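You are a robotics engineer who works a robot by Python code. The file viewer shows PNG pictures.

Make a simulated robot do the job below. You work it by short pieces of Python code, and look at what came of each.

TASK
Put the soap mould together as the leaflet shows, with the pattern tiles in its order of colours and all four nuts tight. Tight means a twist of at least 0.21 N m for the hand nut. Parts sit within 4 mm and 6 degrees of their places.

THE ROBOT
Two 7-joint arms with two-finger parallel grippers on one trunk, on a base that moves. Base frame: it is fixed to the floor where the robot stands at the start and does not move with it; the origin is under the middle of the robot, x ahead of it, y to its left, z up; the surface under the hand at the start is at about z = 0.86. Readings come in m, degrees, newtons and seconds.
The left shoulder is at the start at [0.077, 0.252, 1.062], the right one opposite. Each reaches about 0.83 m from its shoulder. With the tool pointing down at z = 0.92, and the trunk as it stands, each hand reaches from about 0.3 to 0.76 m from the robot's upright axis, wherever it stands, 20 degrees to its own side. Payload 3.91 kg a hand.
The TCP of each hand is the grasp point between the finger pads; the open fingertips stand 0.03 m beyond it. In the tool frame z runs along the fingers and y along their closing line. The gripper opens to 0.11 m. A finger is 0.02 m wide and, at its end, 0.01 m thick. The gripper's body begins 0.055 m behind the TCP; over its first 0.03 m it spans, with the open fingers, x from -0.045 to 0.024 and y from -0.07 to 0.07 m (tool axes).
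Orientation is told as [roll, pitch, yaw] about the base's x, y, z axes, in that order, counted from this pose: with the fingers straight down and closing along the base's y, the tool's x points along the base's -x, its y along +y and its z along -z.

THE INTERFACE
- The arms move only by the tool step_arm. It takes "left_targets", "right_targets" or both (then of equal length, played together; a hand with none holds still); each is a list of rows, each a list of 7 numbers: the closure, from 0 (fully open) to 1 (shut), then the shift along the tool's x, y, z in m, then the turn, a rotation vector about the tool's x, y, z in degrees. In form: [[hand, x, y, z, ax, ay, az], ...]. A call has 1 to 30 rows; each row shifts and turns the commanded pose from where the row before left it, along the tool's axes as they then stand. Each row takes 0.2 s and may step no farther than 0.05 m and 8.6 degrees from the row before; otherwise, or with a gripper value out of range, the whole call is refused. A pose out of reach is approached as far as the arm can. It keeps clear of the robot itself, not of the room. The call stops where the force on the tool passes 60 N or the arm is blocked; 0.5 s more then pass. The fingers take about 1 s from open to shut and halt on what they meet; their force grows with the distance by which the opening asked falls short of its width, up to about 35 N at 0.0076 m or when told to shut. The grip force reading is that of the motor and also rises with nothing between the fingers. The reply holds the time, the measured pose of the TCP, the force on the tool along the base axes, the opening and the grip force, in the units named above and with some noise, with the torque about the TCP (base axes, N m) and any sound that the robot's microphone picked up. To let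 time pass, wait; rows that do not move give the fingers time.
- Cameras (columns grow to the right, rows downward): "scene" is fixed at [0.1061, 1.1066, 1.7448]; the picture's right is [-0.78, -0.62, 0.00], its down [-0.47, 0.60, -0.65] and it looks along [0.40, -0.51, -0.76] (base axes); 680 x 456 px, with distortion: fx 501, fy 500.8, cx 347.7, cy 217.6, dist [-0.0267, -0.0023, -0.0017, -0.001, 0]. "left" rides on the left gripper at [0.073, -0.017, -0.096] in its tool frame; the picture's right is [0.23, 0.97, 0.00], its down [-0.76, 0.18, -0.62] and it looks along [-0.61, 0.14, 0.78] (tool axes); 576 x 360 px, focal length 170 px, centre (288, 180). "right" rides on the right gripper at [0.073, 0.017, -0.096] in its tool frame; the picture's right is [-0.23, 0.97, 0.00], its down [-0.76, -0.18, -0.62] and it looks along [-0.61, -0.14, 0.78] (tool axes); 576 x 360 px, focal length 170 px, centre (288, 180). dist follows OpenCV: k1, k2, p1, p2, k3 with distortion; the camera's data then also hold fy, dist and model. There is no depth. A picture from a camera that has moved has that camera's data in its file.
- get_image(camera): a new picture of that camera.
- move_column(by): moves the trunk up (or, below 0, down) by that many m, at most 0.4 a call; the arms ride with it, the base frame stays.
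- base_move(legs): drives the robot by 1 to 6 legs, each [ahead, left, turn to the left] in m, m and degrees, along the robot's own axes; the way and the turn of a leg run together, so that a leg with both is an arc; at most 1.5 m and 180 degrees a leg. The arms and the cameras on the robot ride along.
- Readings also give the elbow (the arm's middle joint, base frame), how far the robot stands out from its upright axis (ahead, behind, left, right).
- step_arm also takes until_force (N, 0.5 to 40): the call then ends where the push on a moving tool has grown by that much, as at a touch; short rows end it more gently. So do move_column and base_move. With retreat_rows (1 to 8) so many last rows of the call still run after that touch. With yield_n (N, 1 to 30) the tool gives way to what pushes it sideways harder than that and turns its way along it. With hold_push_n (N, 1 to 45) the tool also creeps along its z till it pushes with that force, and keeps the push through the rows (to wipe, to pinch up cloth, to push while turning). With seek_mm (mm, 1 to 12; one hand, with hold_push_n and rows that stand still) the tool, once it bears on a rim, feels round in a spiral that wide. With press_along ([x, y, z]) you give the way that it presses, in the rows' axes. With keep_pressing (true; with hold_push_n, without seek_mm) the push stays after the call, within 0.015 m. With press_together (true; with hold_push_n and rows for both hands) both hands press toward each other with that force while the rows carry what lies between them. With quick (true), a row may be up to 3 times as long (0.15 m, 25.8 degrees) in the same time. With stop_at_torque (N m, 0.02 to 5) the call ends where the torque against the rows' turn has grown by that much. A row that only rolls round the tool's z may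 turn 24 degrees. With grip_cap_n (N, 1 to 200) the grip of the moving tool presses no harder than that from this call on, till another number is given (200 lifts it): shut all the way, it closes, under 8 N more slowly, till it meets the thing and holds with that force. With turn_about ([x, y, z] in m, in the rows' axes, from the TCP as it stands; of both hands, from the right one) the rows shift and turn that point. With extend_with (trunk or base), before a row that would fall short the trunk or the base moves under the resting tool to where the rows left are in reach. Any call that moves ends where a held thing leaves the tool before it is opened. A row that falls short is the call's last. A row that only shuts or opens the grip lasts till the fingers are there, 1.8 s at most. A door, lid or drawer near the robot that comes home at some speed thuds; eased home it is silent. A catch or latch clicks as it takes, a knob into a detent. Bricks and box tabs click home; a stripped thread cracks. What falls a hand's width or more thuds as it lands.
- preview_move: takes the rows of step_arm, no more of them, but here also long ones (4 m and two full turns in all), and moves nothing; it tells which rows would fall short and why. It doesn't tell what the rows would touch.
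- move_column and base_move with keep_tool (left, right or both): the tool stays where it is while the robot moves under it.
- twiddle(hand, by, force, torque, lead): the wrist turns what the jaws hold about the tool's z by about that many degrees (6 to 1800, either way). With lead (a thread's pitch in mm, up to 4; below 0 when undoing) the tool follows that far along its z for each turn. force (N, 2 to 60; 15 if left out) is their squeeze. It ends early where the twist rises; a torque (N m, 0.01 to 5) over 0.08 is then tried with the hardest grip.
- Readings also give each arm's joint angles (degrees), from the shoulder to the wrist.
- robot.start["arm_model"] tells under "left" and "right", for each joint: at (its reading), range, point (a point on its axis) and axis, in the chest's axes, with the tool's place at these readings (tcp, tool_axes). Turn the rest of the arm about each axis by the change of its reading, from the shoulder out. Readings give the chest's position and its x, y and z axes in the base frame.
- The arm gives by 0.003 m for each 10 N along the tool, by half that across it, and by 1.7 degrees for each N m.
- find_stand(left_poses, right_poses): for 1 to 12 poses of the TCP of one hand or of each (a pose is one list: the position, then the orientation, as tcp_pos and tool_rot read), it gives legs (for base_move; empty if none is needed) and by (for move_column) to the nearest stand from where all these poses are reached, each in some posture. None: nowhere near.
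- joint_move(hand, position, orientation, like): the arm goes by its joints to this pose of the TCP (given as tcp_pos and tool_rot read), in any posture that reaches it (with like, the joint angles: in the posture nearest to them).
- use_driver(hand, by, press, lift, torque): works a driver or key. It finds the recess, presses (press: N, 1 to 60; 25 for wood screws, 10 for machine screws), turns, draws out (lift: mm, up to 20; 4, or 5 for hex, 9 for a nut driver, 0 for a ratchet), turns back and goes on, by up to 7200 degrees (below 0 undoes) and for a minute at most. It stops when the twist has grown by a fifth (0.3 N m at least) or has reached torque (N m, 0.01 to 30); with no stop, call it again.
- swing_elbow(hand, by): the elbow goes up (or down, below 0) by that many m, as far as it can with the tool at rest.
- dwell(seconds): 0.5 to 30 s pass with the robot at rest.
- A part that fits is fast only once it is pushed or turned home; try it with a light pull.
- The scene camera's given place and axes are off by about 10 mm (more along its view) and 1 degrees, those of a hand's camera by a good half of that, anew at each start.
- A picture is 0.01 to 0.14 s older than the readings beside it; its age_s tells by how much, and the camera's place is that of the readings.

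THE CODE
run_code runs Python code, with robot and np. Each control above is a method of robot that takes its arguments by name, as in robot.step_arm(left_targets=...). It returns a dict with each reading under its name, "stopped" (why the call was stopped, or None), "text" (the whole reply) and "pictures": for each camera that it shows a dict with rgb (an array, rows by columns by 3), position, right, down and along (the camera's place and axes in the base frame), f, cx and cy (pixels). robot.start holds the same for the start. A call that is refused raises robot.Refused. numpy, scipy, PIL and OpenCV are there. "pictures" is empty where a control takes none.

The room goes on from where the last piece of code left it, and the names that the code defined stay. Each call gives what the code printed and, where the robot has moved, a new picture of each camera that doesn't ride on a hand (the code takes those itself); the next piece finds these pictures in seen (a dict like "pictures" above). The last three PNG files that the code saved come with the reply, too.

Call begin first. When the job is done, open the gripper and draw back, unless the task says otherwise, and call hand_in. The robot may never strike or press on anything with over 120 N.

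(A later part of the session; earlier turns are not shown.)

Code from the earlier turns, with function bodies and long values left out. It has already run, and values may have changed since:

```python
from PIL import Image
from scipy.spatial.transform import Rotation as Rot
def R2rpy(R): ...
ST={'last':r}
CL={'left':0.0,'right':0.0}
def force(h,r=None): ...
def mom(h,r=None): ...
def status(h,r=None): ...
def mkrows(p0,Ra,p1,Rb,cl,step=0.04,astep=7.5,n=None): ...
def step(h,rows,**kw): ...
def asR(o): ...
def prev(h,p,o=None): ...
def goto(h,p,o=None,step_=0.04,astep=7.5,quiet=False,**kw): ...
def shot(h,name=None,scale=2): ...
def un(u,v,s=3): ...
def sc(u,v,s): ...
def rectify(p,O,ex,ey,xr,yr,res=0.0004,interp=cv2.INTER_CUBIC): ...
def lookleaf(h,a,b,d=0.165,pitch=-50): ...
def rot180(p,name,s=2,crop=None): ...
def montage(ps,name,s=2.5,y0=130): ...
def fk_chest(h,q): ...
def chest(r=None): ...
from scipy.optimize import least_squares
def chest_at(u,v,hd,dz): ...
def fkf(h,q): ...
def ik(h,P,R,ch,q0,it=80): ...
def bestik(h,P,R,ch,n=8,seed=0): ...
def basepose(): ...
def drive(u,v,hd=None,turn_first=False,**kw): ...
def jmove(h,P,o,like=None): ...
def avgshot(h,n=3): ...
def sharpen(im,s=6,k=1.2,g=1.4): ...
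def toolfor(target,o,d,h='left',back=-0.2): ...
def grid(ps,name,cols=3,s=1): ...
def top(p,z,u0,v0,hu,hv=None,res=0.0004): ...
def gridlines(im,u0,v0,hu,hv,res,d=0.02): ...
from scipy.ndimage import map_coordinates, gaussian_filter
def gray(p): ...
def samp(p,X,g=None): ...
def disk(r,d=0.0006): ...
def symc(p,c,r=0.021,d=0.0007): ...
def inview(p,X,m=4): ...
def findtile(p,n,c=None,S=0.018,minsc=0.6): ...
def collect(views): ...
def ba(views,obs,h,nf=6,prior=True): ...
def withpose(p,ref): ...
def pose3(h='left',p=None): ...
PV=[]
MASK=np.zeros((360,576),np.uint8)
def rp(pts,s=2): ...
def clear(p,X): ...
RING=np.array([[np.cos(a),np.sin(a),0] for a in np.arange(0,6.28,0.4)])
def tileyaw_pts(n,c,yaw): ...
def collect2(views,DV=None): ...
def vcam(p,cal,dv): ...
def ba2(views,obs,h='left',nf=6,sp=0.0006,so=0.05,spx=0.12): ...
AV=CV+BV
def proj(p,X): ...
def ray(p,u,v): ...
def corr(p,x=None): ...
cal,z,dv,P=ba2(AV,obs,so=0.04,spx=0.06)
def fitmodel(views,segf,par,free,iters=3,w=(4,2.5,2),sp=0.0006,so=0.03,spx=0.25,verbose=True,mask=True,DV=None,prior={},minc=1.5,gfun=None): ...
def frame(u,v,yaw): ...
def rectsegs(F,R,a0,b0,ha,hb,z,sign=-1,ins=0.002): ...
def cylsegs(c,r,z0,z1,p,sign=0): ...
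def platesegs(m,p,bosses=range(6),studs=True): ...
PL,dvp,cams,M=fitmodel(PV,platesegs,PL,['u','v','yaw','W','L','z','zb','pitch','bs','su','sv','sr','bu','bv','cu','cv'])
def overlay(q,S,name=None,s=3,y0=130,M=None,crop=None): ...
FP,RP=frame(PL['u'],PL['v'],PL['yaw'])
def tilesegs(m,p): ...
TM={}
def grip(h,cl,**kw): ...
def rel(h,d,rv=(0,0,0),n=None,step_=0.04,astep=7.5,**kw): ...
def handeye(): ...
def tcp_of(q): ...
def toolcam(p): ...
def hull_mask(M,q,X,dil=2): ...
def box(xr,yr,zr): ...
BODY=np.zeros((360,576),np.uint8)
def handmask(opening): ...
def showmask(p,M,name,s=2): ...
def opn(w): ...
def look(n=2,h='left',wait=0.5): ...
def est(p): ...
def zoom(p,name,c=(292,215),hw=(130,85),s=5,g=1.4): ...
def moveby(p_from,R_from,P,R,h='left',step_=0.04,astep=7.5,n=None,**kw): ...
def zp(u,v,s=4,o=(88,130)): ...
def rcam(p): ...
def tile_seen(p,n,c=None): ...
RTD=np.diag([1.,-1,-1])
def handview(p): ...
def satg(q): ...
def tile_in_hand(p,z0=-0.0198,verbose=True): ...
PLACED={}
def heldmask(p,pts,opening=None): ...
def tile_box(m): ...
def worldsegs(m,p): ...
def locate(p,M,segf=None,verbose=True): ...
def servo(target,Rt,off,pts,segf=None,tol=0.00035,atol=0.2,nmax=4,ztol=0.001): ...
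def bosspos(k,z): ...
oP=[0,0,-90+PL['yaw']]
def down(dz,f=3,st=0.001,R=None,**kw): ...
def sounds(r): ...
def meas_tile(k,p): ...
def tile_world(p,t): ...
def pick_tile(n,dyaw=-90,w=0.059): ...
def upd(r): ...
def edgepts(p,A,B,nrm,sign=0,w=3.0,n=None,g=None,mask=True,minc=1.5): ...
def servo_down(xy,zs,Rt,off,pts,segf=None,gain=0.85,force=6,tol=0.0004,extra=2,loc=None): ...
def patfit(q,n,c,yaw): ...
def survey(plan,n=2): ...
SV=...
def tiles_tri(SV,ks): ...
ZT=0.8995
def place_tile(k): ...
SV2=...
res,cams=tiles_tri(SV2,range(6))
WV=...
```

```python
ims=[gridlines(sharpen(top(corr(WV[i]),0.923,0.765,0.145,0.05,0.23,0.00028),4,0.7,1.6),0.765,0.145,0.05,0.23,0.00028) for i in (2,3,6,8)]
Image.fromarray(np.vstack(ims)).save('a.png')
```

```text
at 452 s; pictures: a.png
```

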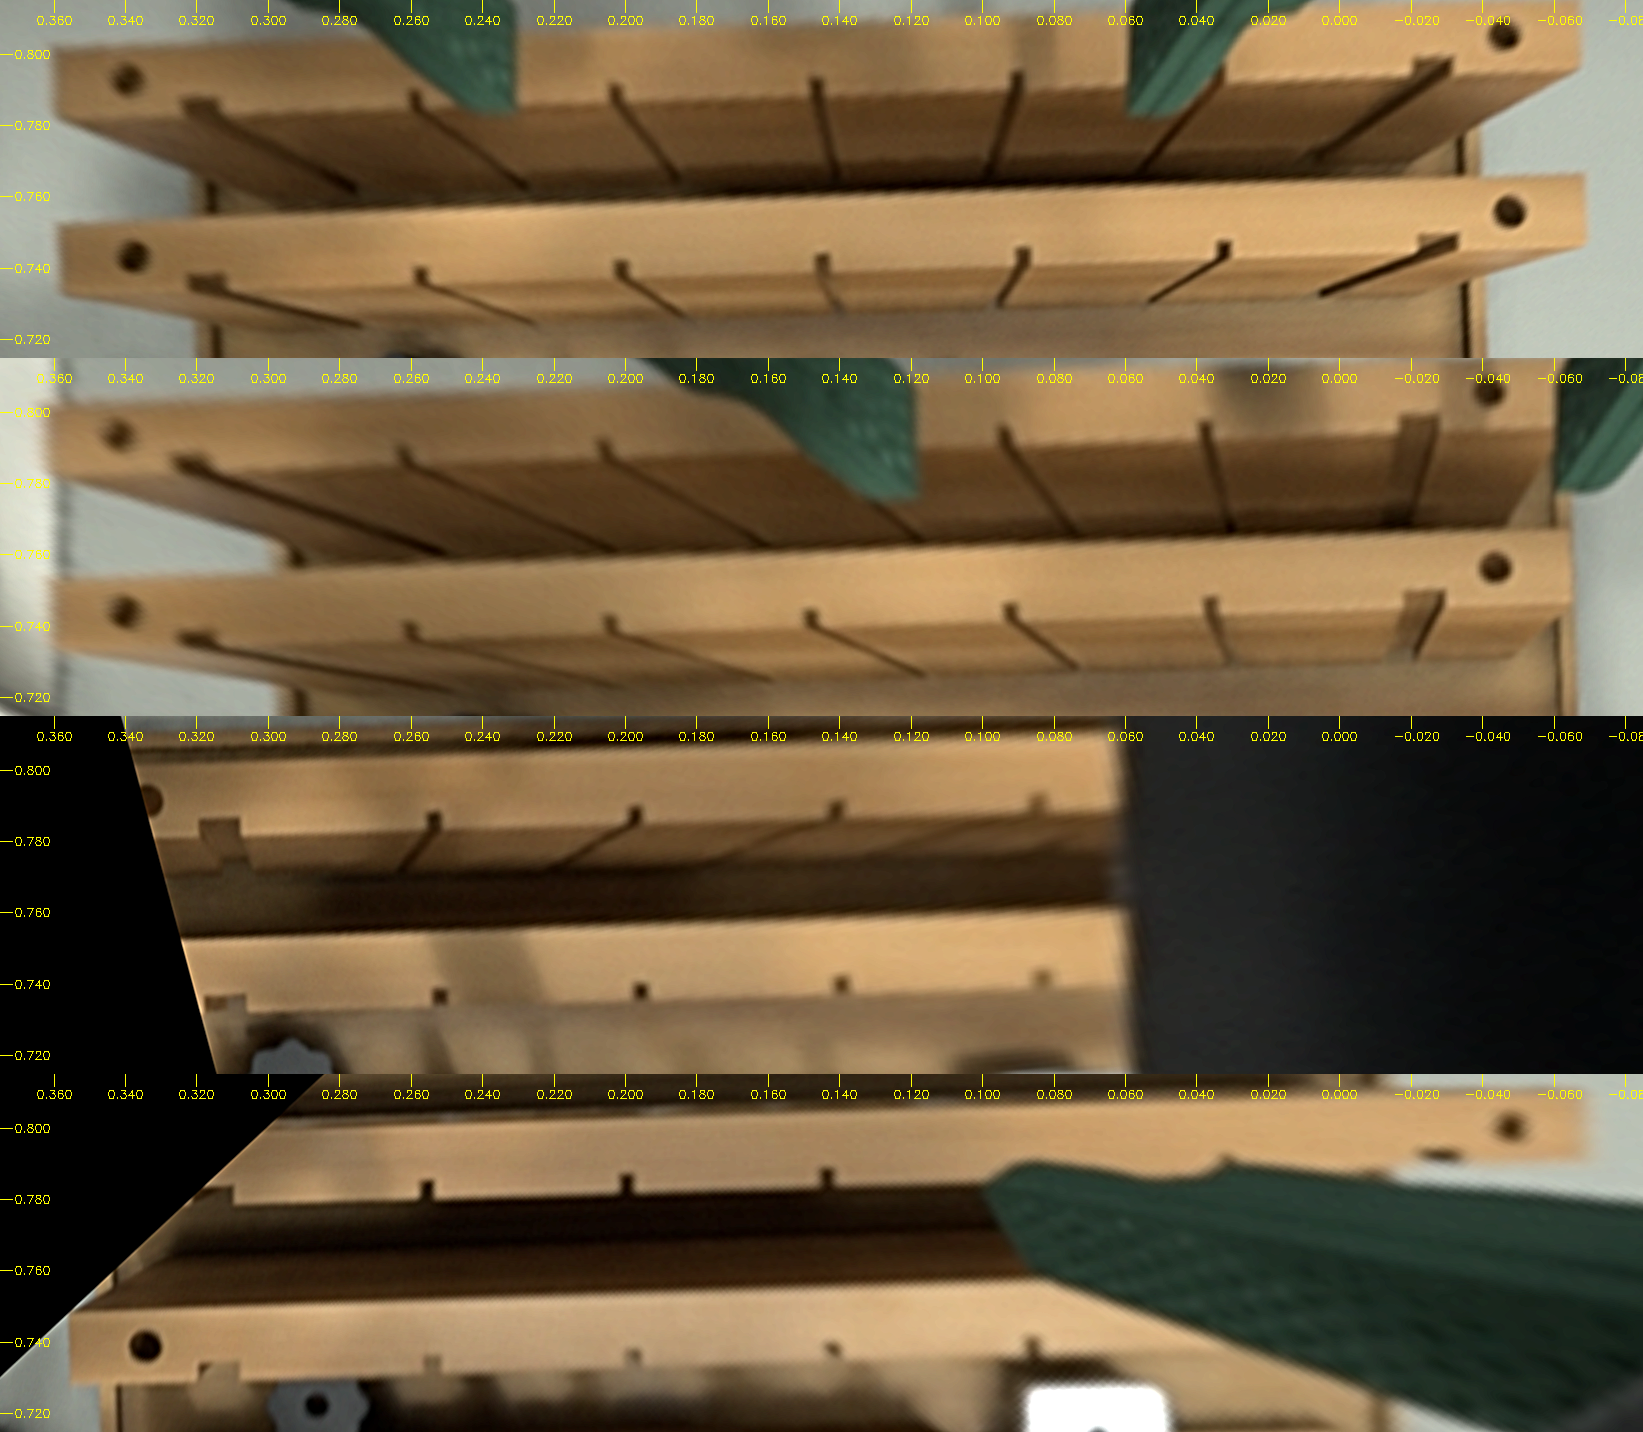

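```python
def circsegs(c,r,sign,n=8):
    S=[]
    for a in np.arange(n)*2*np.pi/n:
        d=np.array([np.cos(a),np.sin(a),0]);t=np.array([-d[1],d[0],0])*r*0.2
        S.append((c+r*d-t,c+r*d+t,d,sign))
    return S
WD=dict(T=0.020,L=0.415,hv=0.1873,hr=0.0045,hu=0.0,sp=0.0547,sw=0.004,sd=0.0045,ev=0.1675,ew=0.011)
def wallsegs(u,v,yaw,z,m,p=None,holes=True,slots=True,ends=True,bmin=-1,bmax=1):
    """slots on the -a side"""
    F,R=frame(u,v,yaw);h=m['T']/2;S=[]
    cs=[(-m['ev'],m['ew'])]+[((k-2)*m['sp'],m['sw']) for k in range(5)]+[(m['ev'],m['ew'])]
    b=[-m['L']/2]+[x for c,w in cs for x in (c-w/2,c+w/2)]+[m['L']/2]
    for i in range(0,len(b),2):
        ok=b[i+1]>bmin and b[i]<bmax
        S.append((F(-h,b[i]+0.002,z),F(-h,b[i+1]-0.002,z),-R[:,0],0) if ok else None)
        S.append((F(h,b[i],z),F(h,b[i+1],z),R[:,0],0) if ok else None)
    if ends: S+=[(F(-h+0.002,s*m['L']/2,z),F(h-0.002,s*m['L']/2,z),R[:,1]*s,0) for s in(-1,1)]
    if slots:
        for c,w in cs:
            ok=bmin<c<bmax
            S+=[(F(-h+0.0012,c+s*w/2,z),F(-h+m['sd']-0.0012,c+s*w/2,z),R[:,1]*s,1) if ok else None for s in(-1,1)]
            S.append((F(-h+m['sd'],c-w/2+0.0012,z),F(-h+m['sd'],c+w/2-0.0012,z),R[:,0],1) if ok else None)
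    if holes:
        for s in(-1,1): S+=circsegs(F(m['hu'],s*m['hv'],z),m['hr'],1)
    return S
def twowalls(m,p): return wallsegs(m['u1'],m['v1'],m['yaw1'],m['z'],m)+wallsegs(m['u2'],m['v2'],m['yaw2'],m['z'],m)
W2=dict(WD,u1=0.7465,v1=0.1455,yaw1=1.9,u2=0.795,v2=0.147,yaw2=1.9,z=0.928)
W2,dvw,cw,Mw=fitmodel(WV,twowalls,W2,['u1','v1','yaw1','u2','v2','yaw2','z'],w=(4,2.5,2))
W2,dvw,cw,Mw=fitmodel(WV,twowalls,W2,['u1','v1','yaw1','u2','v2','yaw2','z']+list(WD),w=(2,1.5,1.5),DV=dvw)
Image.fromarray(np.vstack([overlay(cw[i],twowalls(W2,cw[i]),M=Mw[i]) for i in(2,6)])).save('a.png')
```

```text
n 1827 mad px 0.18 u1=0.7475(0.2) v1=0.1446(0.2) yaw1=1.83(0.01) u2=0.7951(0.2) v2=0.1462(0.2) yaw2=1.85(0.01) z=0.9292(0.2) | dv rms [0.39 0.42 0.6 ]
n 1837 mad px 0.11 u1=0.7475(0.2) v1=0.1446(0.2) yaw1=1.83(0.01) u2=0.7952(0.2) v2=0.1462(0.2) yaw2=1.84(0.01) z=0.9290(0.4) T=0.0204(0.0) L=0.4152(0.7) hv=0.1868(0.3) hr=0.0040(0.0) hu=0.0000(0.0) sp=0.0545(0.1) sw=0.0039(0.1) sd=0.0049(0.0) ev=0.1672(0.3) ew=0.0110(0.1) | dv rms [0.44 0.38 0.41]
at 452 s; pictures: a.png
```

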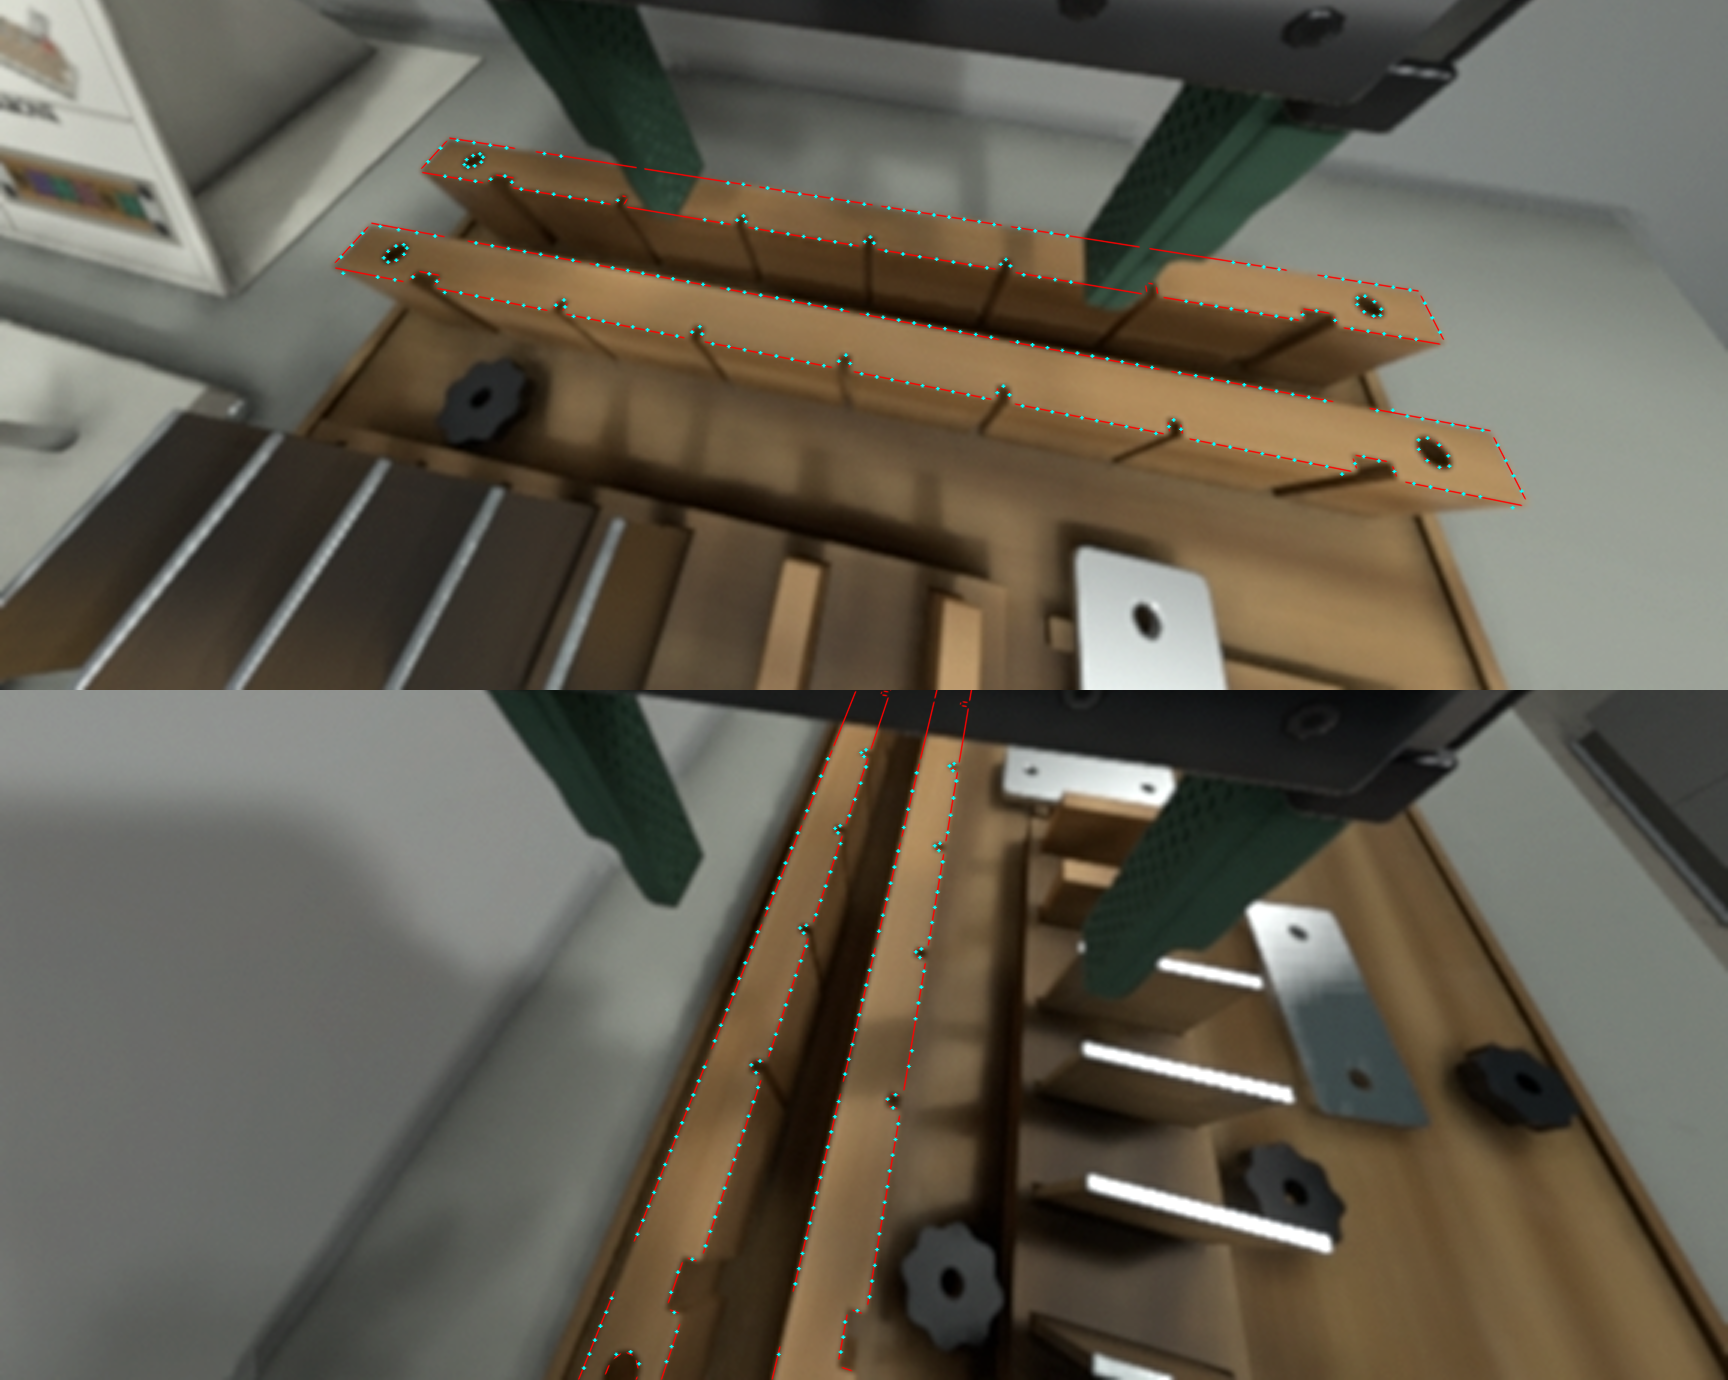

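```python
for k_ in WD: WD[k_]=W2[k_]
sc_=0.1873/WD['hv']
for k_ in ['L','hv','sp','ev']: WD[k_]*=sc_
ZW=0.9285
def wall_world(p,w):
    q=corr(p);q=dict(q);q.pop('hand',None)
    m,_,cs,Mm=fitmodel([q],lambda m,p:wallsegs(m['u'],m['v'],m['yaw'],m['z'],WD),dict(w,z=ZW),['u','v','yaw'],w=(4,2,1.5),sp=1e-7,so=1e-5,mask=handmask(p['open']),verbose=False)
    T,R=tcp_of(q);return m,T,R,Mm[0],q
def pick_wall(w,dyaw=-90):
    o=[0,0,w['yaw']+dyaw];CL['left']=opn(0.029)
    goto('left',[w['u'],w['v'],1.03],o,quiet=True)
    goto('left',[w['u'],w['v'],0.975],o,step_=0.025,quiet=True)
    p=look();m,T,R,Ms,q=wall_world(p,w);print('seen off',np.round([(m['u']-w['u'])*1e3,(m['v']-w['v'])*1e3,m['yaw']-w['yaw']],2),len(Ms),T,R2rpy(R))
    overlay(q,wallsegs(m['u'],m['v'],m['yaw'],m['z'],WD),'a.png',M=Ms)
    assert len(Ms)>40 and abs(m['u']-w['u'])<0.003 and abs(m['v']-w['v'])<0.003
    r=moveby(T,R,[m['u'],m['v'],0.945],o,step_=0.005,until_force=4)
    if r['stopped']: status('left');raise Exception('touch')
    p=look();m,T,R,Ms,q=wall_world(p,m);print('T-wall',np.round((T-[m['u'],m['v'],0])*1e3,1),R2rpy(R),m['yaw'])
    r=moveby(T,R,[m['u'],m['v'],0.9235],R,step_=0.005,until_force=4)
    if r['stopped']: status('left');raise Exception('touch')
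    p=look();m,T,R,Ms,q=wall_world(p,m);print('T-wall',np.round((T-[m['u'],m['v'],0])*1e3,1),R2rpy(R),m['yaw'])
    r=grip('left',1.0);status('left')
    assert 0.017<r['left_opening']<0.022
    return T,R
w1=dict(u=W2['u1'],v=W2['v1'],yaw=W2['yaw1']);w2=dict(u=W2['u2'],v=W2['v2'],yaw=W2['yaw2'])
Tg,Rg=pick_wall(w1)
rel('left',[0,0,0.015],step_=0.004);r=upd(robot.dwell(seconds=1));status('left')
p=look();rot180(p,'b.png',2)
```

```text
seen off [-0.2   0.    0.14] 71 [0.7467 0.1459 0.9761] [ -0.1505  -0.2236 -88.4396]
T-wall [  0.1   0.  944.8] [  0.1407   0.3932 -87.8864] 1.9738253979141163
T-wall [  1.    0.8 923.7] [  0.1102   0.455  -87.8545] 2.0005308528194097
left p [0.749  0.1443 0.9236] rpy [  0.1   0.4 -87.9] F [-0.6 -1.3  1. ] M [-0.03  0.03 -0.05] open 0.0198 gf 35.4 | stop: None t 460.1
left p [0.7485 0.144  0.9385] rpy [  0.1   0.4 -87.8] F [-0.9  0.2 -3.7] M [ 0.02 -0.04  0.02] open 0.0198 gf 35.2 | stop: None t 462.2
at 463 s; pictures: scene, a.png, b.png
```

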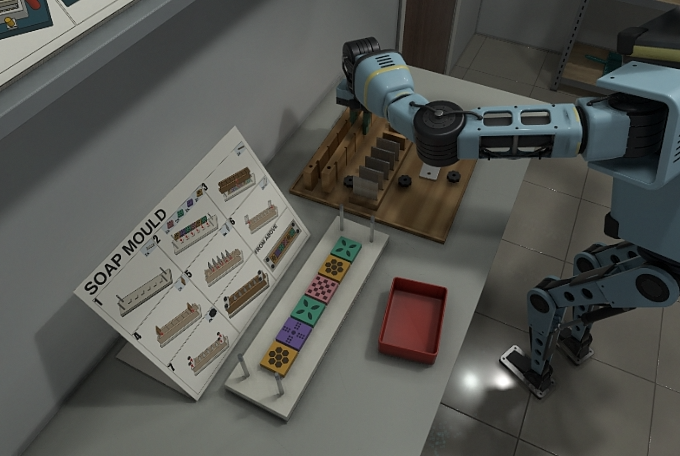

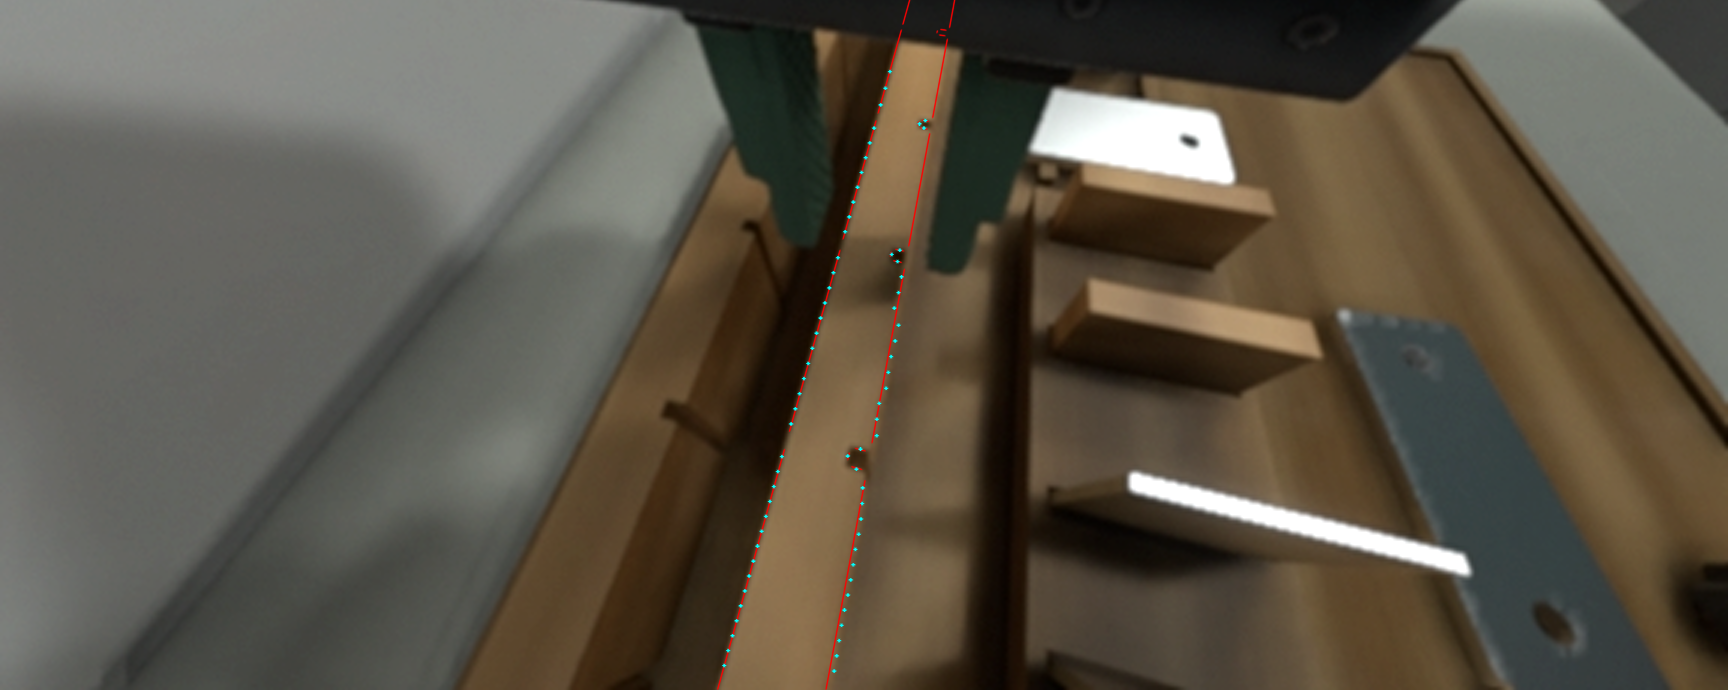

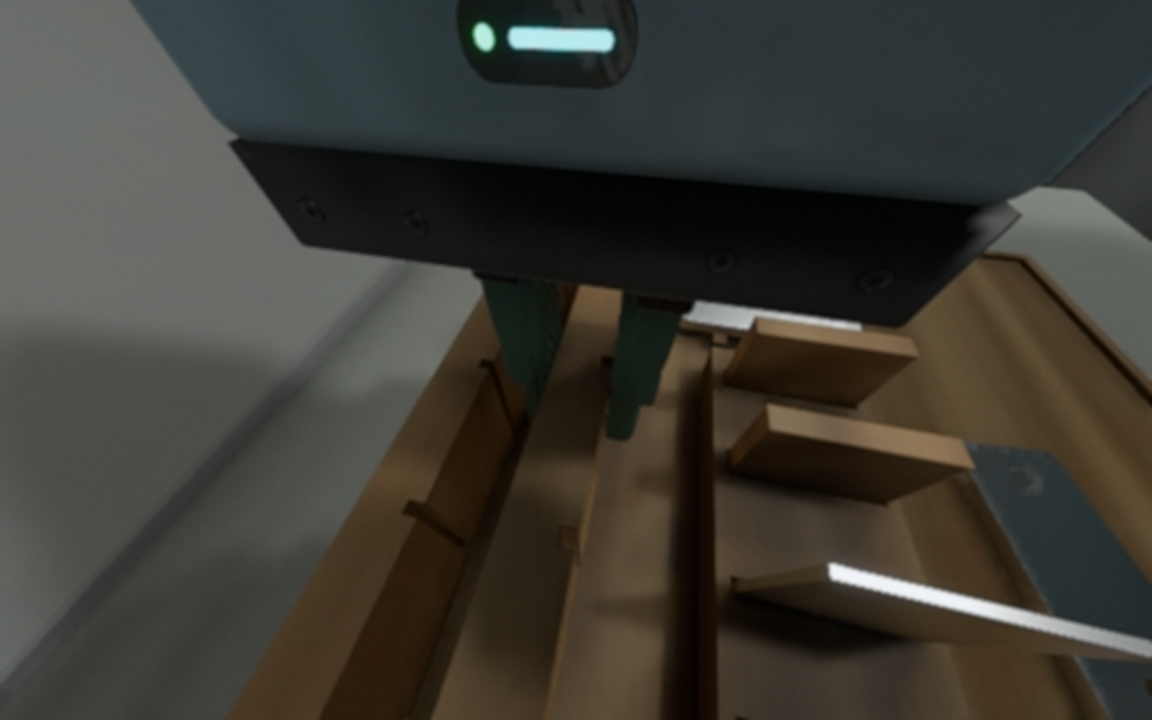

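```python
rel('left',[0,0,0.125],step_=0.02)
goto('left',[0.645,0.20,1.065],oP,step_=0.02)
drive(0.02,0.36,None)
status('left')
goto('left',FP(PL['su'],0,1.05),oP,step_=0.02)
p=look(3);rot180(p,'b.png',2.5);print(ST['last']['left_joint angles'])
```

```text
left p [0.6443 0.1984 1.0662] rpy [  0.1   0.  -91.2] F [ 0.6  0.9 -3.5] M [-0.   -0.01 -0.03] open 0.0198 gf 35.0 | stop: None t 466.3
base [  0.023   0.361 -29.5  ] None dt 3.4 [0.518, 0.28, 0.63, 0.623]
left p [0.6445 0.5281 1.0669] rpy [  0.2   0.  -91.4] F [ 0.   0.  -3.6] M [-0.02  0.01  0.  ] open 0.0198 gf 35.0 | stop: None t 469.7
left p [0.6562 0.6273 1.0491] rpy [  0.   0. -91.] F [-0.4 -0.5 -4.3] M [-0.02  0.02  0.01] open 0.0198 gf 35.1 | stop: None t 471.5
[94.3, 83.1, -62.4, 95.7, 89.0, -100.9, -49.3]
at 472 s; pictures: scene, b.png
```

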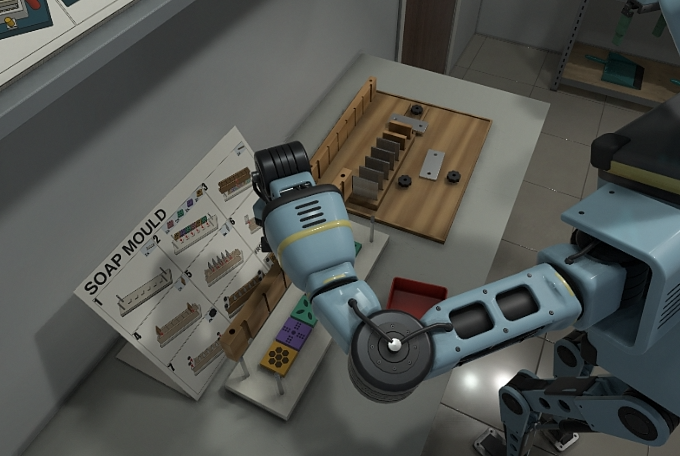

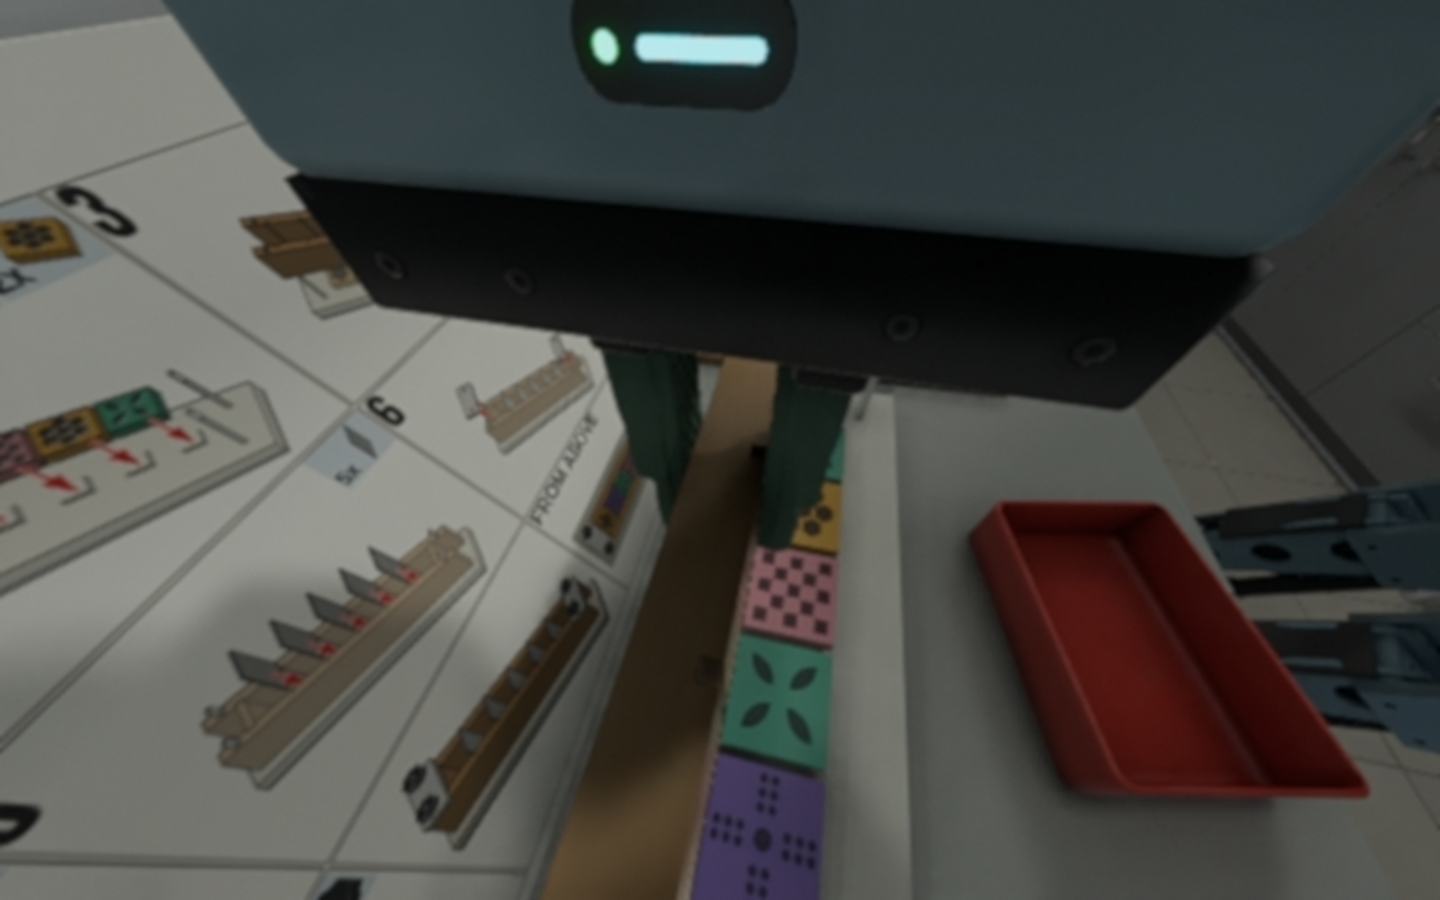

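```python
WH=0.060
def wall_R(m): return Rot.from_euler('xyz',[m['rx_yaw'],m['ry_yaw'],m['yaw']],degrees=True).as_matrix()
def wall_hand_segs(m,p):
    S=wallsegs(0,0,0,0,WD,holes=False,ends=False,bmin=-0.08,bmax=0.08)
    Rw=wall_R(m);t=np.array([m['u'],m['v'],m['z']]);out=[]
    sd=np.sign((Rot.from_euler('z',m['yaw'],degrees=True).inv().apply(p['position']))[0])
    S+=[(np.array([sd*0.0102,b0,-WH]),np.array([sd*0.0102,b1,-WH]),np.array([sd,0,0.]),0) for b0,b1 in [(0.012,0.05),(0.06,0.10),(-0.05,-0.012),(-0.10,-0.06)]]
    for s in S:
        if s is None: out.append(None);continue
        A=Rw@s[0]+t;B=Rw@s[1]+t
        out.append((A,B,Rw@s[2],s[3]) if max(A[0],B[0])<0.115 else None)
    return out
def fingermask(p):
    q=toolcam(p);M=BODY.copy();o=p['open']/2
    for s in(-1,1):
        hull_mask(M,q,box([-0.0105,0.0105],[s*(o+0.001),s*(o+0.0105)],[0.031,-0.04]),0) if s<0 else hull_mask(M,q,box([-0.0105,0.0105],[s*o,s*(o+0.0105)],[-0.005,-0.04]),0)
    return M
def wall_in_hand(ps,m0):
    qs=[handview(p) for p in ps]
    m,_,c,M=fitmodel(qs,wall_hand_segs,m0,['u','v','z','yaw','rx_yaw','ry_yaw'],w=(3,2,1.5),sp=1e-7,so=1e-5,mask=fingermask(ps[0]),prior={'z':0.0005,'u':0.0007,'v':0.0004,'yaw':0.15,'rx_yaw':0.15,'ry_yaw':0.2},minc=1.0)
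    return m,c,M
mw0=dict(u=-0.0008,v=0.,z=0.0048,yaw=-90.,rx_yaw=-0.1,ry_yaw=0.)
mw,c,M=wall_in_hand([p],mw0)
q=dict(c[0]);q['rgb']=np.clip(q['rgb']*1.6,0,255)
overlay(q,wall_hand_segs(mw,c[0]),'a.png',s=6,M=M[0],crop=(190,135,390,360))
```

```text
n 77 mad px 0.20 u=-0.0015(0.1) v=-0.0001(0.1) z=0.0024(0.2) yaw=-90.03(0.05) rx_yaw=-0.42(0.13) ry_yaw=-0.13(0.06) | dv rms [0. 0. 0.]
at 472 s; pictures: a.png
```

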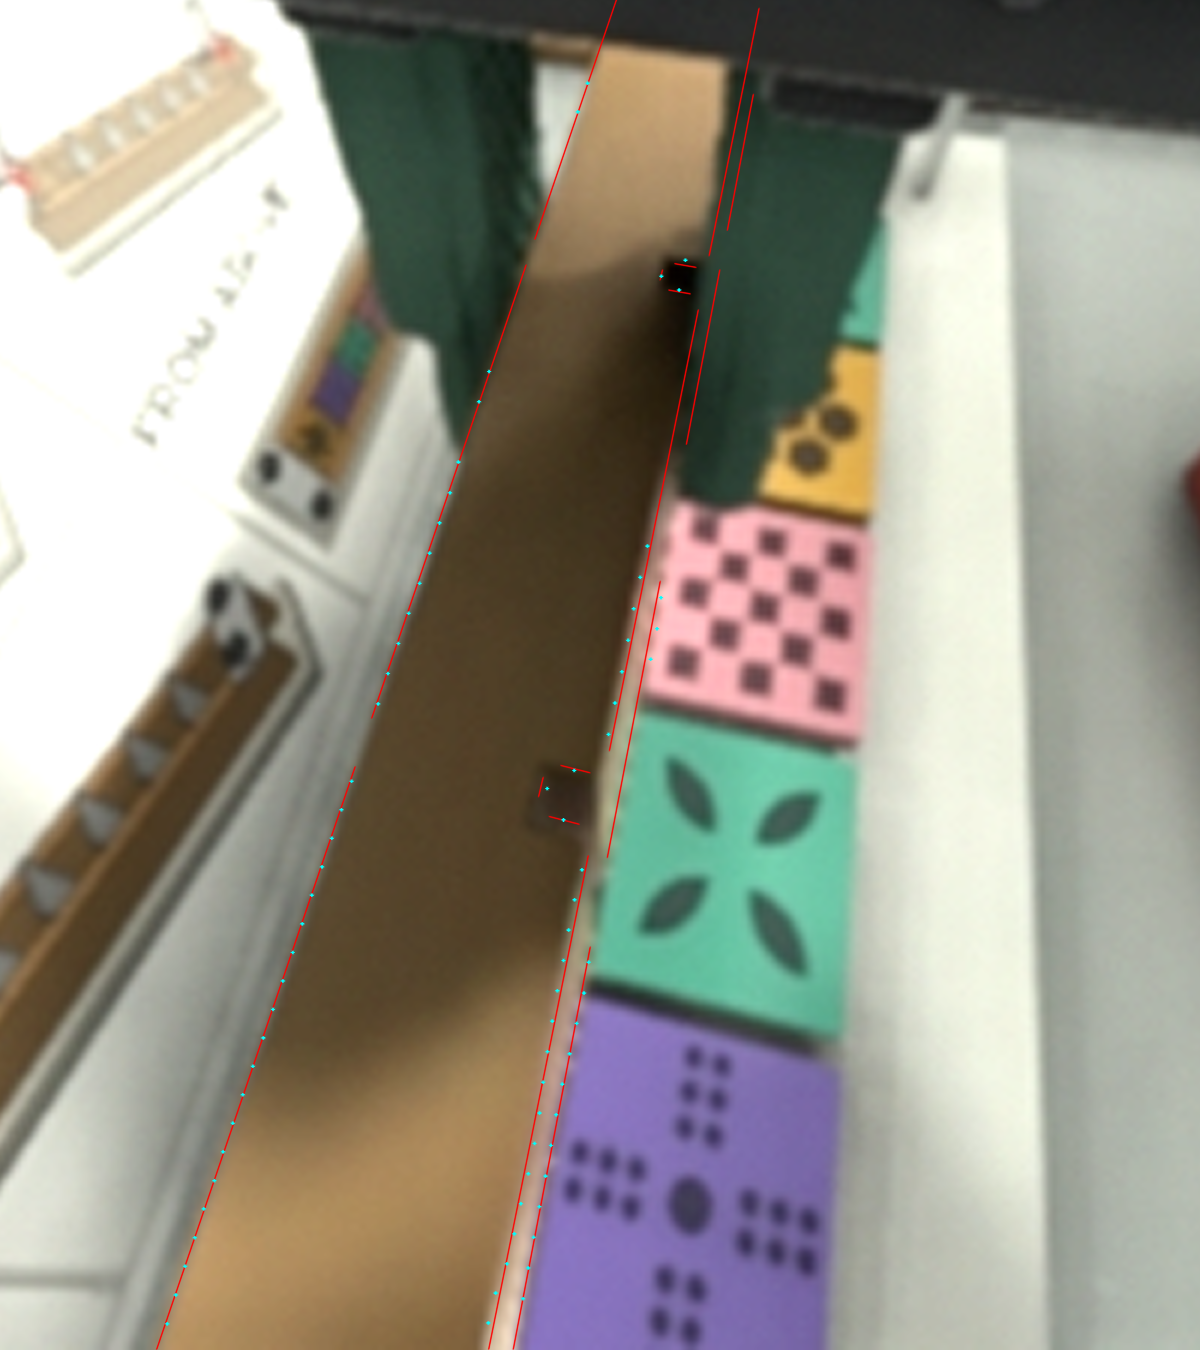

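```python
GAM=2.2
def edgepts(p,A,B,nrm,sign=0,w=3.0,n=None,g=None,mask=True,minc=1.5):
    A=np.array(A);B=np.array(B)
    if 'lin' not in p or p.get('lin_id')!=id(p['rgb']):
        L_=(p['rgb'].astype(np.float32)/255)**GAM;p['lin']=[np.ascontiguousarray(L_[...,c]) for c in range(3)]+[L_.mean(2)];p['lin_id']=id(p['rgb'])
    G=p['lin'][3:] if sign!=0 else p['lin'][:3]
    if not(inview(p,A,-300) or inview(p,B,-300)): return []
    zA=(A-p['position'])@p['along'];zB=(B-p['position'])@p['along']
    if max(zA,zB)<0.03: return []
    t0,t1=0,1
    if zA<0.03: t0=(0.03-zA)/(zB-zA)
    if zB<0.03: t1=(0.03-zA)/(zB-zA)
    A2=A+(B-A)*t0;B2=A+(B-A)*t1;zA=max(zA,0.03);zB=max(zB,0.03)
    L=np.linalg.norm(np.diff(proj(p,[A2,B2]),axis=0));n=n or max(1,int(L/5));out=[]
    ss=np.arange(-w-1,w+1.01,0.25)
    for t in (np.arange(n)+0.5)/n:
        t=t0+(t1-t0)*t*zA/(t*zA+(1-t)*zB)
        X=A+(B-A)*t
        if not inview(p,X,w+2): continue
        a,b,c=proj(p,[X,X+(B-A)*1e-3,X+np.array(nrm)*1e-4]);tg=(b-a)/np.linalg.norm(b-a);nn=np.array([-tg[1],tg[0]])
        if nn@(c-a)<0: nn=-nn
        hl=min(2.5,L/n/2);tt=np.linspace(-hl,hl,5)
        U=a+ss[:,None,None]*nn+tt[None,:,None]*tg
        if mask is not False:
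            M=MASK if mask is True else mask
            if M[np.clip(U[...,1].round().astype(int),0,359),np.clip(U[...,0].round().astype(int),0,575)].any(): continue
        pr=np.array([map_coordinates(g_,[U[...,1],U[...,0]],order=3,prefilter=False,mode='nearest').mean(1) for g_ in G])
        pr=pr*255/GAM*(pr.mean()+1e-4)**(1/GAM-1)
        d=(pr[:,4:]-pr[:,:-4]);s2=ss[2:-2];d=np.sqrt((d**2).mean(0)) if sign==0 else d[0]*sign
        k=int(np.argmax(d))
        if k in(0,len(d)-1) or d[k]<minc: continue
        s=s2[k]+0.25*0.5*(d[k-1]-d[k+1])/(d[k-1]-2*d[k]+d[k+1])
        out.append((t,a+s*nn,nn,d[k]))
    return out
for GAM in (1.0,2.2):
    print('GAM',GAM)
    PLx,dvx,_,_=fitmodel(PV,platesegs,PL,['u','v','yaw','W','L','z','zb','pitch','bs','su','sv','sr'],w=(2,2,1.5),DV=dvp)
    Wx=fitmodel(WV,twowalls,W2,['z']+list(WD),w=(2,1.5,1.5),DV=dvw)[0]
    mwx,c,M=wall_in_hand([p],mw0)
    fitmodel(AV,tilesegs,TM['y2'],['u','v','yaw','s','z'],w=(2,1.5,1.5),DV=dv)
```

```text
GAM 1.0
n 2261 mad px 0.07 u=0.6211(0.2) v=0.6299(0.2) yaw=-0.81(0.01) W=0.1298(0.1) L=0.4405(0.5) z=0.8855(0.3) zb=0.8902(0.3) pitch=0.0547(0.1) bs=0.0228(0.0) su=0.0360(0.0) sv=0.1872(0.2) sr=0.0037(0.0) | dv rms [0.6  0.44 0.63]
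n 1837 mad px 0.11 z=0.9290(0.2) T=0.0204(0.0) L=0.4152(0.2) hv=0.1868(0.1) hr=0.0040(0.0) hu=0.0000(0.0) sp=0.0545(0.0) sw=0.0039(0.1) sd=0.0049(0.0) ev=0.1672(0.1) ew=0.0110(0.1) | dv rms [0.44 0.38 0.41]
n 77 mad px 0.20 u=-0.0015(0.1) v=-0.0001(0.1) z=0.0024(0.2) yaw=-90.03(0.05) rx_yaw=-0.42(0.13) ry_yaw=-0.13(0.06) | dv rms [0. 0. 0.]
n 367 mad px 0.09 u=0.5075(0.2) v=0.0321(0.4) yaw=1.92(0.08) s=0.0505(0.1) z=0.8794(0.4) | dv rms [0.42 0.23 0.41]
GAM 2.2
n 2254 mad px 0.06 u=0.6211(0.2) v=0.6299(0.2) yaw=-0.82(0.01) W=0.1294(0.1) L=0.4398(0.5) z=0.8855(0.3) zb=0.8904(0.3) pitch=0.0546(0.1) bs=0.0226(0.0) su=0.0360(0.0) sv=0.1871(0.2) sr=0.0038(0.0) | dv rms [0.6  0.41 0.67]
n 1815 mad px 0.06 z=0.9297(0.2) T=0.0198(0.0) L=0.4136(0.2) hv=0.1860(0.1) hr=0.0045(0.0) hu=0.0001(0.0) sp=0.0543(0.0) sw=0.0046(0.1) sd=0.0050(0.0) ev=0.1665(0.1) ew=0.0115(0.1) | dv rms [0.45 0.69 0.27]
n 75 mad px 0.16 u=-0.0014(0.1) v=-0.0002(0.1) z=0.0026(0.2) yaw=-89.91(0.05) rx_yaw=-0.33(0.12) ry_yaw=-0.26(0.06) | dv rms [0. 0. 0.]
n 361 mad px 0.05 u=0.5075(0.2) v=0.0322(0.4) yaw=1.91(0.08) s=0.0499(0.1) z=0.8798(0.4) | dv rms [0.41 0.22 0.39]
at 472 s; pictures: none, as the robot has not moved
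```

```python
GAM=2.2
for k_ in WD: WD[k_]=Wx[k_]
for k_ in ['L','hv','sp','ev']: WD[k_]*=0.0545/Wx['sp']
WD['T']=0.0199;WD['hu']=0;ZW=0.929
PL.update(PLx);FP,RP=frame(PL['u'],PL['v'],PL['yaw']);oP=[0,0,-90+PL['yaw']]
res,cams=tiles_tri(SV2+SV[:0],range(6));TC=dict(res)
mw,c,M=wall_in_hand([p],dict(mw0,z=0.0054))
def locate2(p,M,segf,ks=(1,2,3,4),verbose=True,ptr=0.016):
    q0=corr(p);gray(q0);d=np.zeros(6)
    def cam(d):
        q=dict(q0);q['position']=q['position']+d[:3];Rd=Rot.from_rotvec(d[3:6]).as_matrix()
        for k in['right','down','along']:q[k]=Rd@q[k]
        return q
    S=segf(PL,q0);sd=np.array([0.0005]*3+[np.radians(0.045)]*3)
    for w in (3,1.5):
        q=cam(d);E=[]
        for s in S:
            if s is None: continue
            for t,uv,nn,st in edgepts(q,s[0],s[1],s[2],s[3],w,mask=M): E.append((*(s[0]+(s[1]-s[0])*t),*uv,*nn))
        E=np.array(E).reshape(-1,7);Pn=[];used=[]
        for k in ks:
            X=TC[k]+ptr*RING
            if not inview(q,X,1): continue
            uv=proj(q,X).round().astype(int)
            if M[uv[:,1],uv[:,0]].any(): continue
            cc,e=symc(q,TC[k],ptr)
            if e<0.6: Pn.append((*TC[k],*proj(q,cc)[0]));used.append(k)
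        Pn=np.array(Pn).reshape(-1,5)
        def res(d):
            q=cam(d);r=[d/sd]
            if len(E): r.append(((proj(q,E[:,:3])-E[:,3:5])*E[:,5:7]).sum(1)/0.3)
            if len(Pn): r.append((proj(q,Pn[:,:3])-Pn[:,3:]).ravel()/0.12)
            return np.concatenate(r)
        s=least_squares(res,d,x_scale=sd,loss='soft_l1',f_scale=1.5);d=s.x
    q=cam(d);T,R=tcp_of(q)
    if verbose: print('  loc e',len(E),'p',used,'shift',np.round(d[:3]*1e3,1),np.round(np.degrees(d[3:]),2),end=' ')
    return T,R,q,np.c_[np.zeros((len(E),2)),E[:,3:]]
def plate_edges(m,p):
    F,R=frame(m['u'],m['v'],m['yaw']);return rectsegs(F,R,0,0,m['W']/2,m['L']/2,m['z'],-1,0.004)
def wallpts_tool(mw):
    X=box([-0.0103,0.0103],[-0.07,0.07],[0,-WH]);Rw=wall_R(mw)
    X=X@Rw.T+[mw['u'],mw['v'],mw['z']];X[:,0]=np.where(X[:,0]>0,0.125,-0.21);return X@RTD
def wall_state(p,mw,side,verbose=True,segf=None):
    M=heldmask(p,wallpts_tool(mw));T,R,q,Ms=locate2(p,M,segf or plate_edges,verbose=verbose)
    Rw=R@RTD@wall_R(mw);t=T+R@RTD@np.array([mw['u'],mw['v'],mw['z']])
    H=np.array([t+Rw@np.array([0,s*WD['hv'],-WH]) for s in(-1,1)]);H=H[np.argsort(H[:,1])]
    E=np.array([RP.T@(FP(side*PL['su'],s*WD['hv'],0)-H[i]) for i,s in enumerate((-1,1))]);E[:,2]=H[:,2]
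    ax=RP.T@Rw[:,2]
    if verbose: print('\n   need mm right',np.round(E[0,:2]*1e3,2),'left',np.round(E[1,:2]*1e3,2),'z bottom',np.round(E[:,2],4),'tilt',np.round(np.degrees(ax[:2]),2))
    return T,R,q,Ms,E,Rw
T,R,q,Ms,E,Rw=wall_state(p,mw,1)
overlay(q,plate_edges(PL,q),'a.png',s=3,M=Ms)
```

```text
0 6 off mm [ 0.7  -0.36  1.41] res 0.1
1 8 off mm [ 0.63 -0.34  1.63] res 0.2
2 7 off mm [0.33 0.31 1.57] res 0.3
3 6 off mm [0.72 0.67 1.49] res 0.4
4 5 off mm [0.89 0.82 1.22] res 0.1
5 3 off mm [0.06 0.86 0.9 ] res 0.1
n 76 mad px 0.15 u=-0.0006(0.1) v=0.0001(0.1) z=0.0043(0.2) yaw=-89.95(0.05) rx_yaw=-0.24(0.13) ry_yaw=-0.45(0.06) | dv rms [0. 0. 0.]
  loc e 39 p [2, 3, 4] shift [-0.3  0.7  0.9] [ 0.02  0.02 -0.  ] 
   need mm right [2.41 2.06] left [1.58 2.06] z bottom [0.995  0.9935] tilt [-0.46  0.23]
at 472 s; pictures: a.png
```

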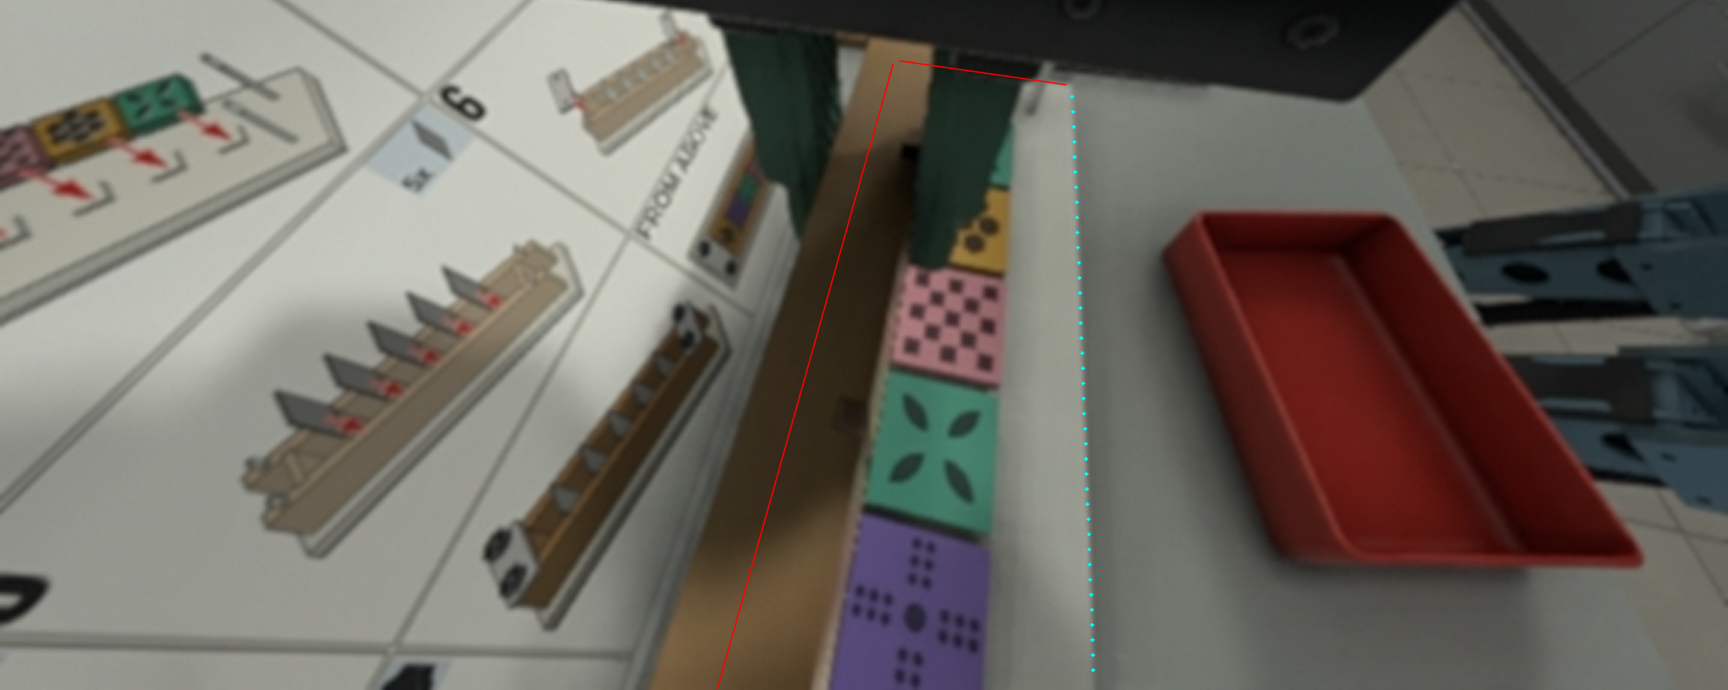

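```python
def wall_correct(T,R,E,Rw,dz,gain=1.0,tilt=False,force=3,n=None):
    d=RP@np.r_[E[:,:2].mean(0)*gain,dz]
    dyaw=np.degrees((E[0,0]-E[1,0])/(2*WD['hv']))*gain
    rv=np.array([0,0,np.radians(dyaw)])
    if tilt: rv[:2]=np.cross(Rw[:,2],[0,0,1])[:2]
    Rd=Rot.from_rotvec(rv).as_matrix();piv=np.array([0,0,-0.055])
    r=moveby(T,R,T+d+piv-Rd@piv,Rd@R,step_=0.003,until_force=force,n=n)
    if r['stopped']: status('left')
    return r
for i,zt in enumerate([0.985,0.979,0.975,0.9715]):
    r=wall_correct(T,R,E,Rw,zt-E[:,2].min(),1.0 if i==0 else 0.8,tilt=(i==0))
    p=look();T,R,q,Ms,E,Rw=wall_state(p,mw,1)
    if r['stopped']: break
status('left')
```

```text
loc e 40 p [3, 4] shift [ 0.  -0.   1.4] [-0.01  0.01 -0.02] 
   need mm right [-2.42 -0.99] left [ 0.23 -0.98] z bottom [0.986  0.9855] tilt [0.17 0.07]
  loc e 39 p [3, 4] shift [-0.1 -0.3  0.8] [-0.01  0.01  0.  ] 
   need mm right [ 0.31 -0.24] left [-0.73 -0.23] z bottom [0.9791 0.979 ] tilt [0.16 0.01]
  loc e 39 p [3, 4] shift [ 0.4 -0.7  0.5] [-0.03 -0.   -0.02] 
   need mm right [0.38 0.14] left [-0.48  0.14] z bottom [0.9745 0.9744] tilt [0.22 0.03]
  loc e 40 p [3, 4] shift [ 0.4 -1.3  0.4] [-0.03 -0.   -0.02] 
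   need mm right [0.2 0. ] left [-0.64  0.  ] z bottom [0.9725 0.9724] tilt [0.15 0.01]
left p [0.6577 0.6308 1.0275] rpy [ -0.6   0.3 -91. ] F [-0.4  0.3 -2.9] M [0.   0.06 0.  ] open 0.0198 gf 35.2 | stop: None t 477.6
at 478 s; pictures: scene
```

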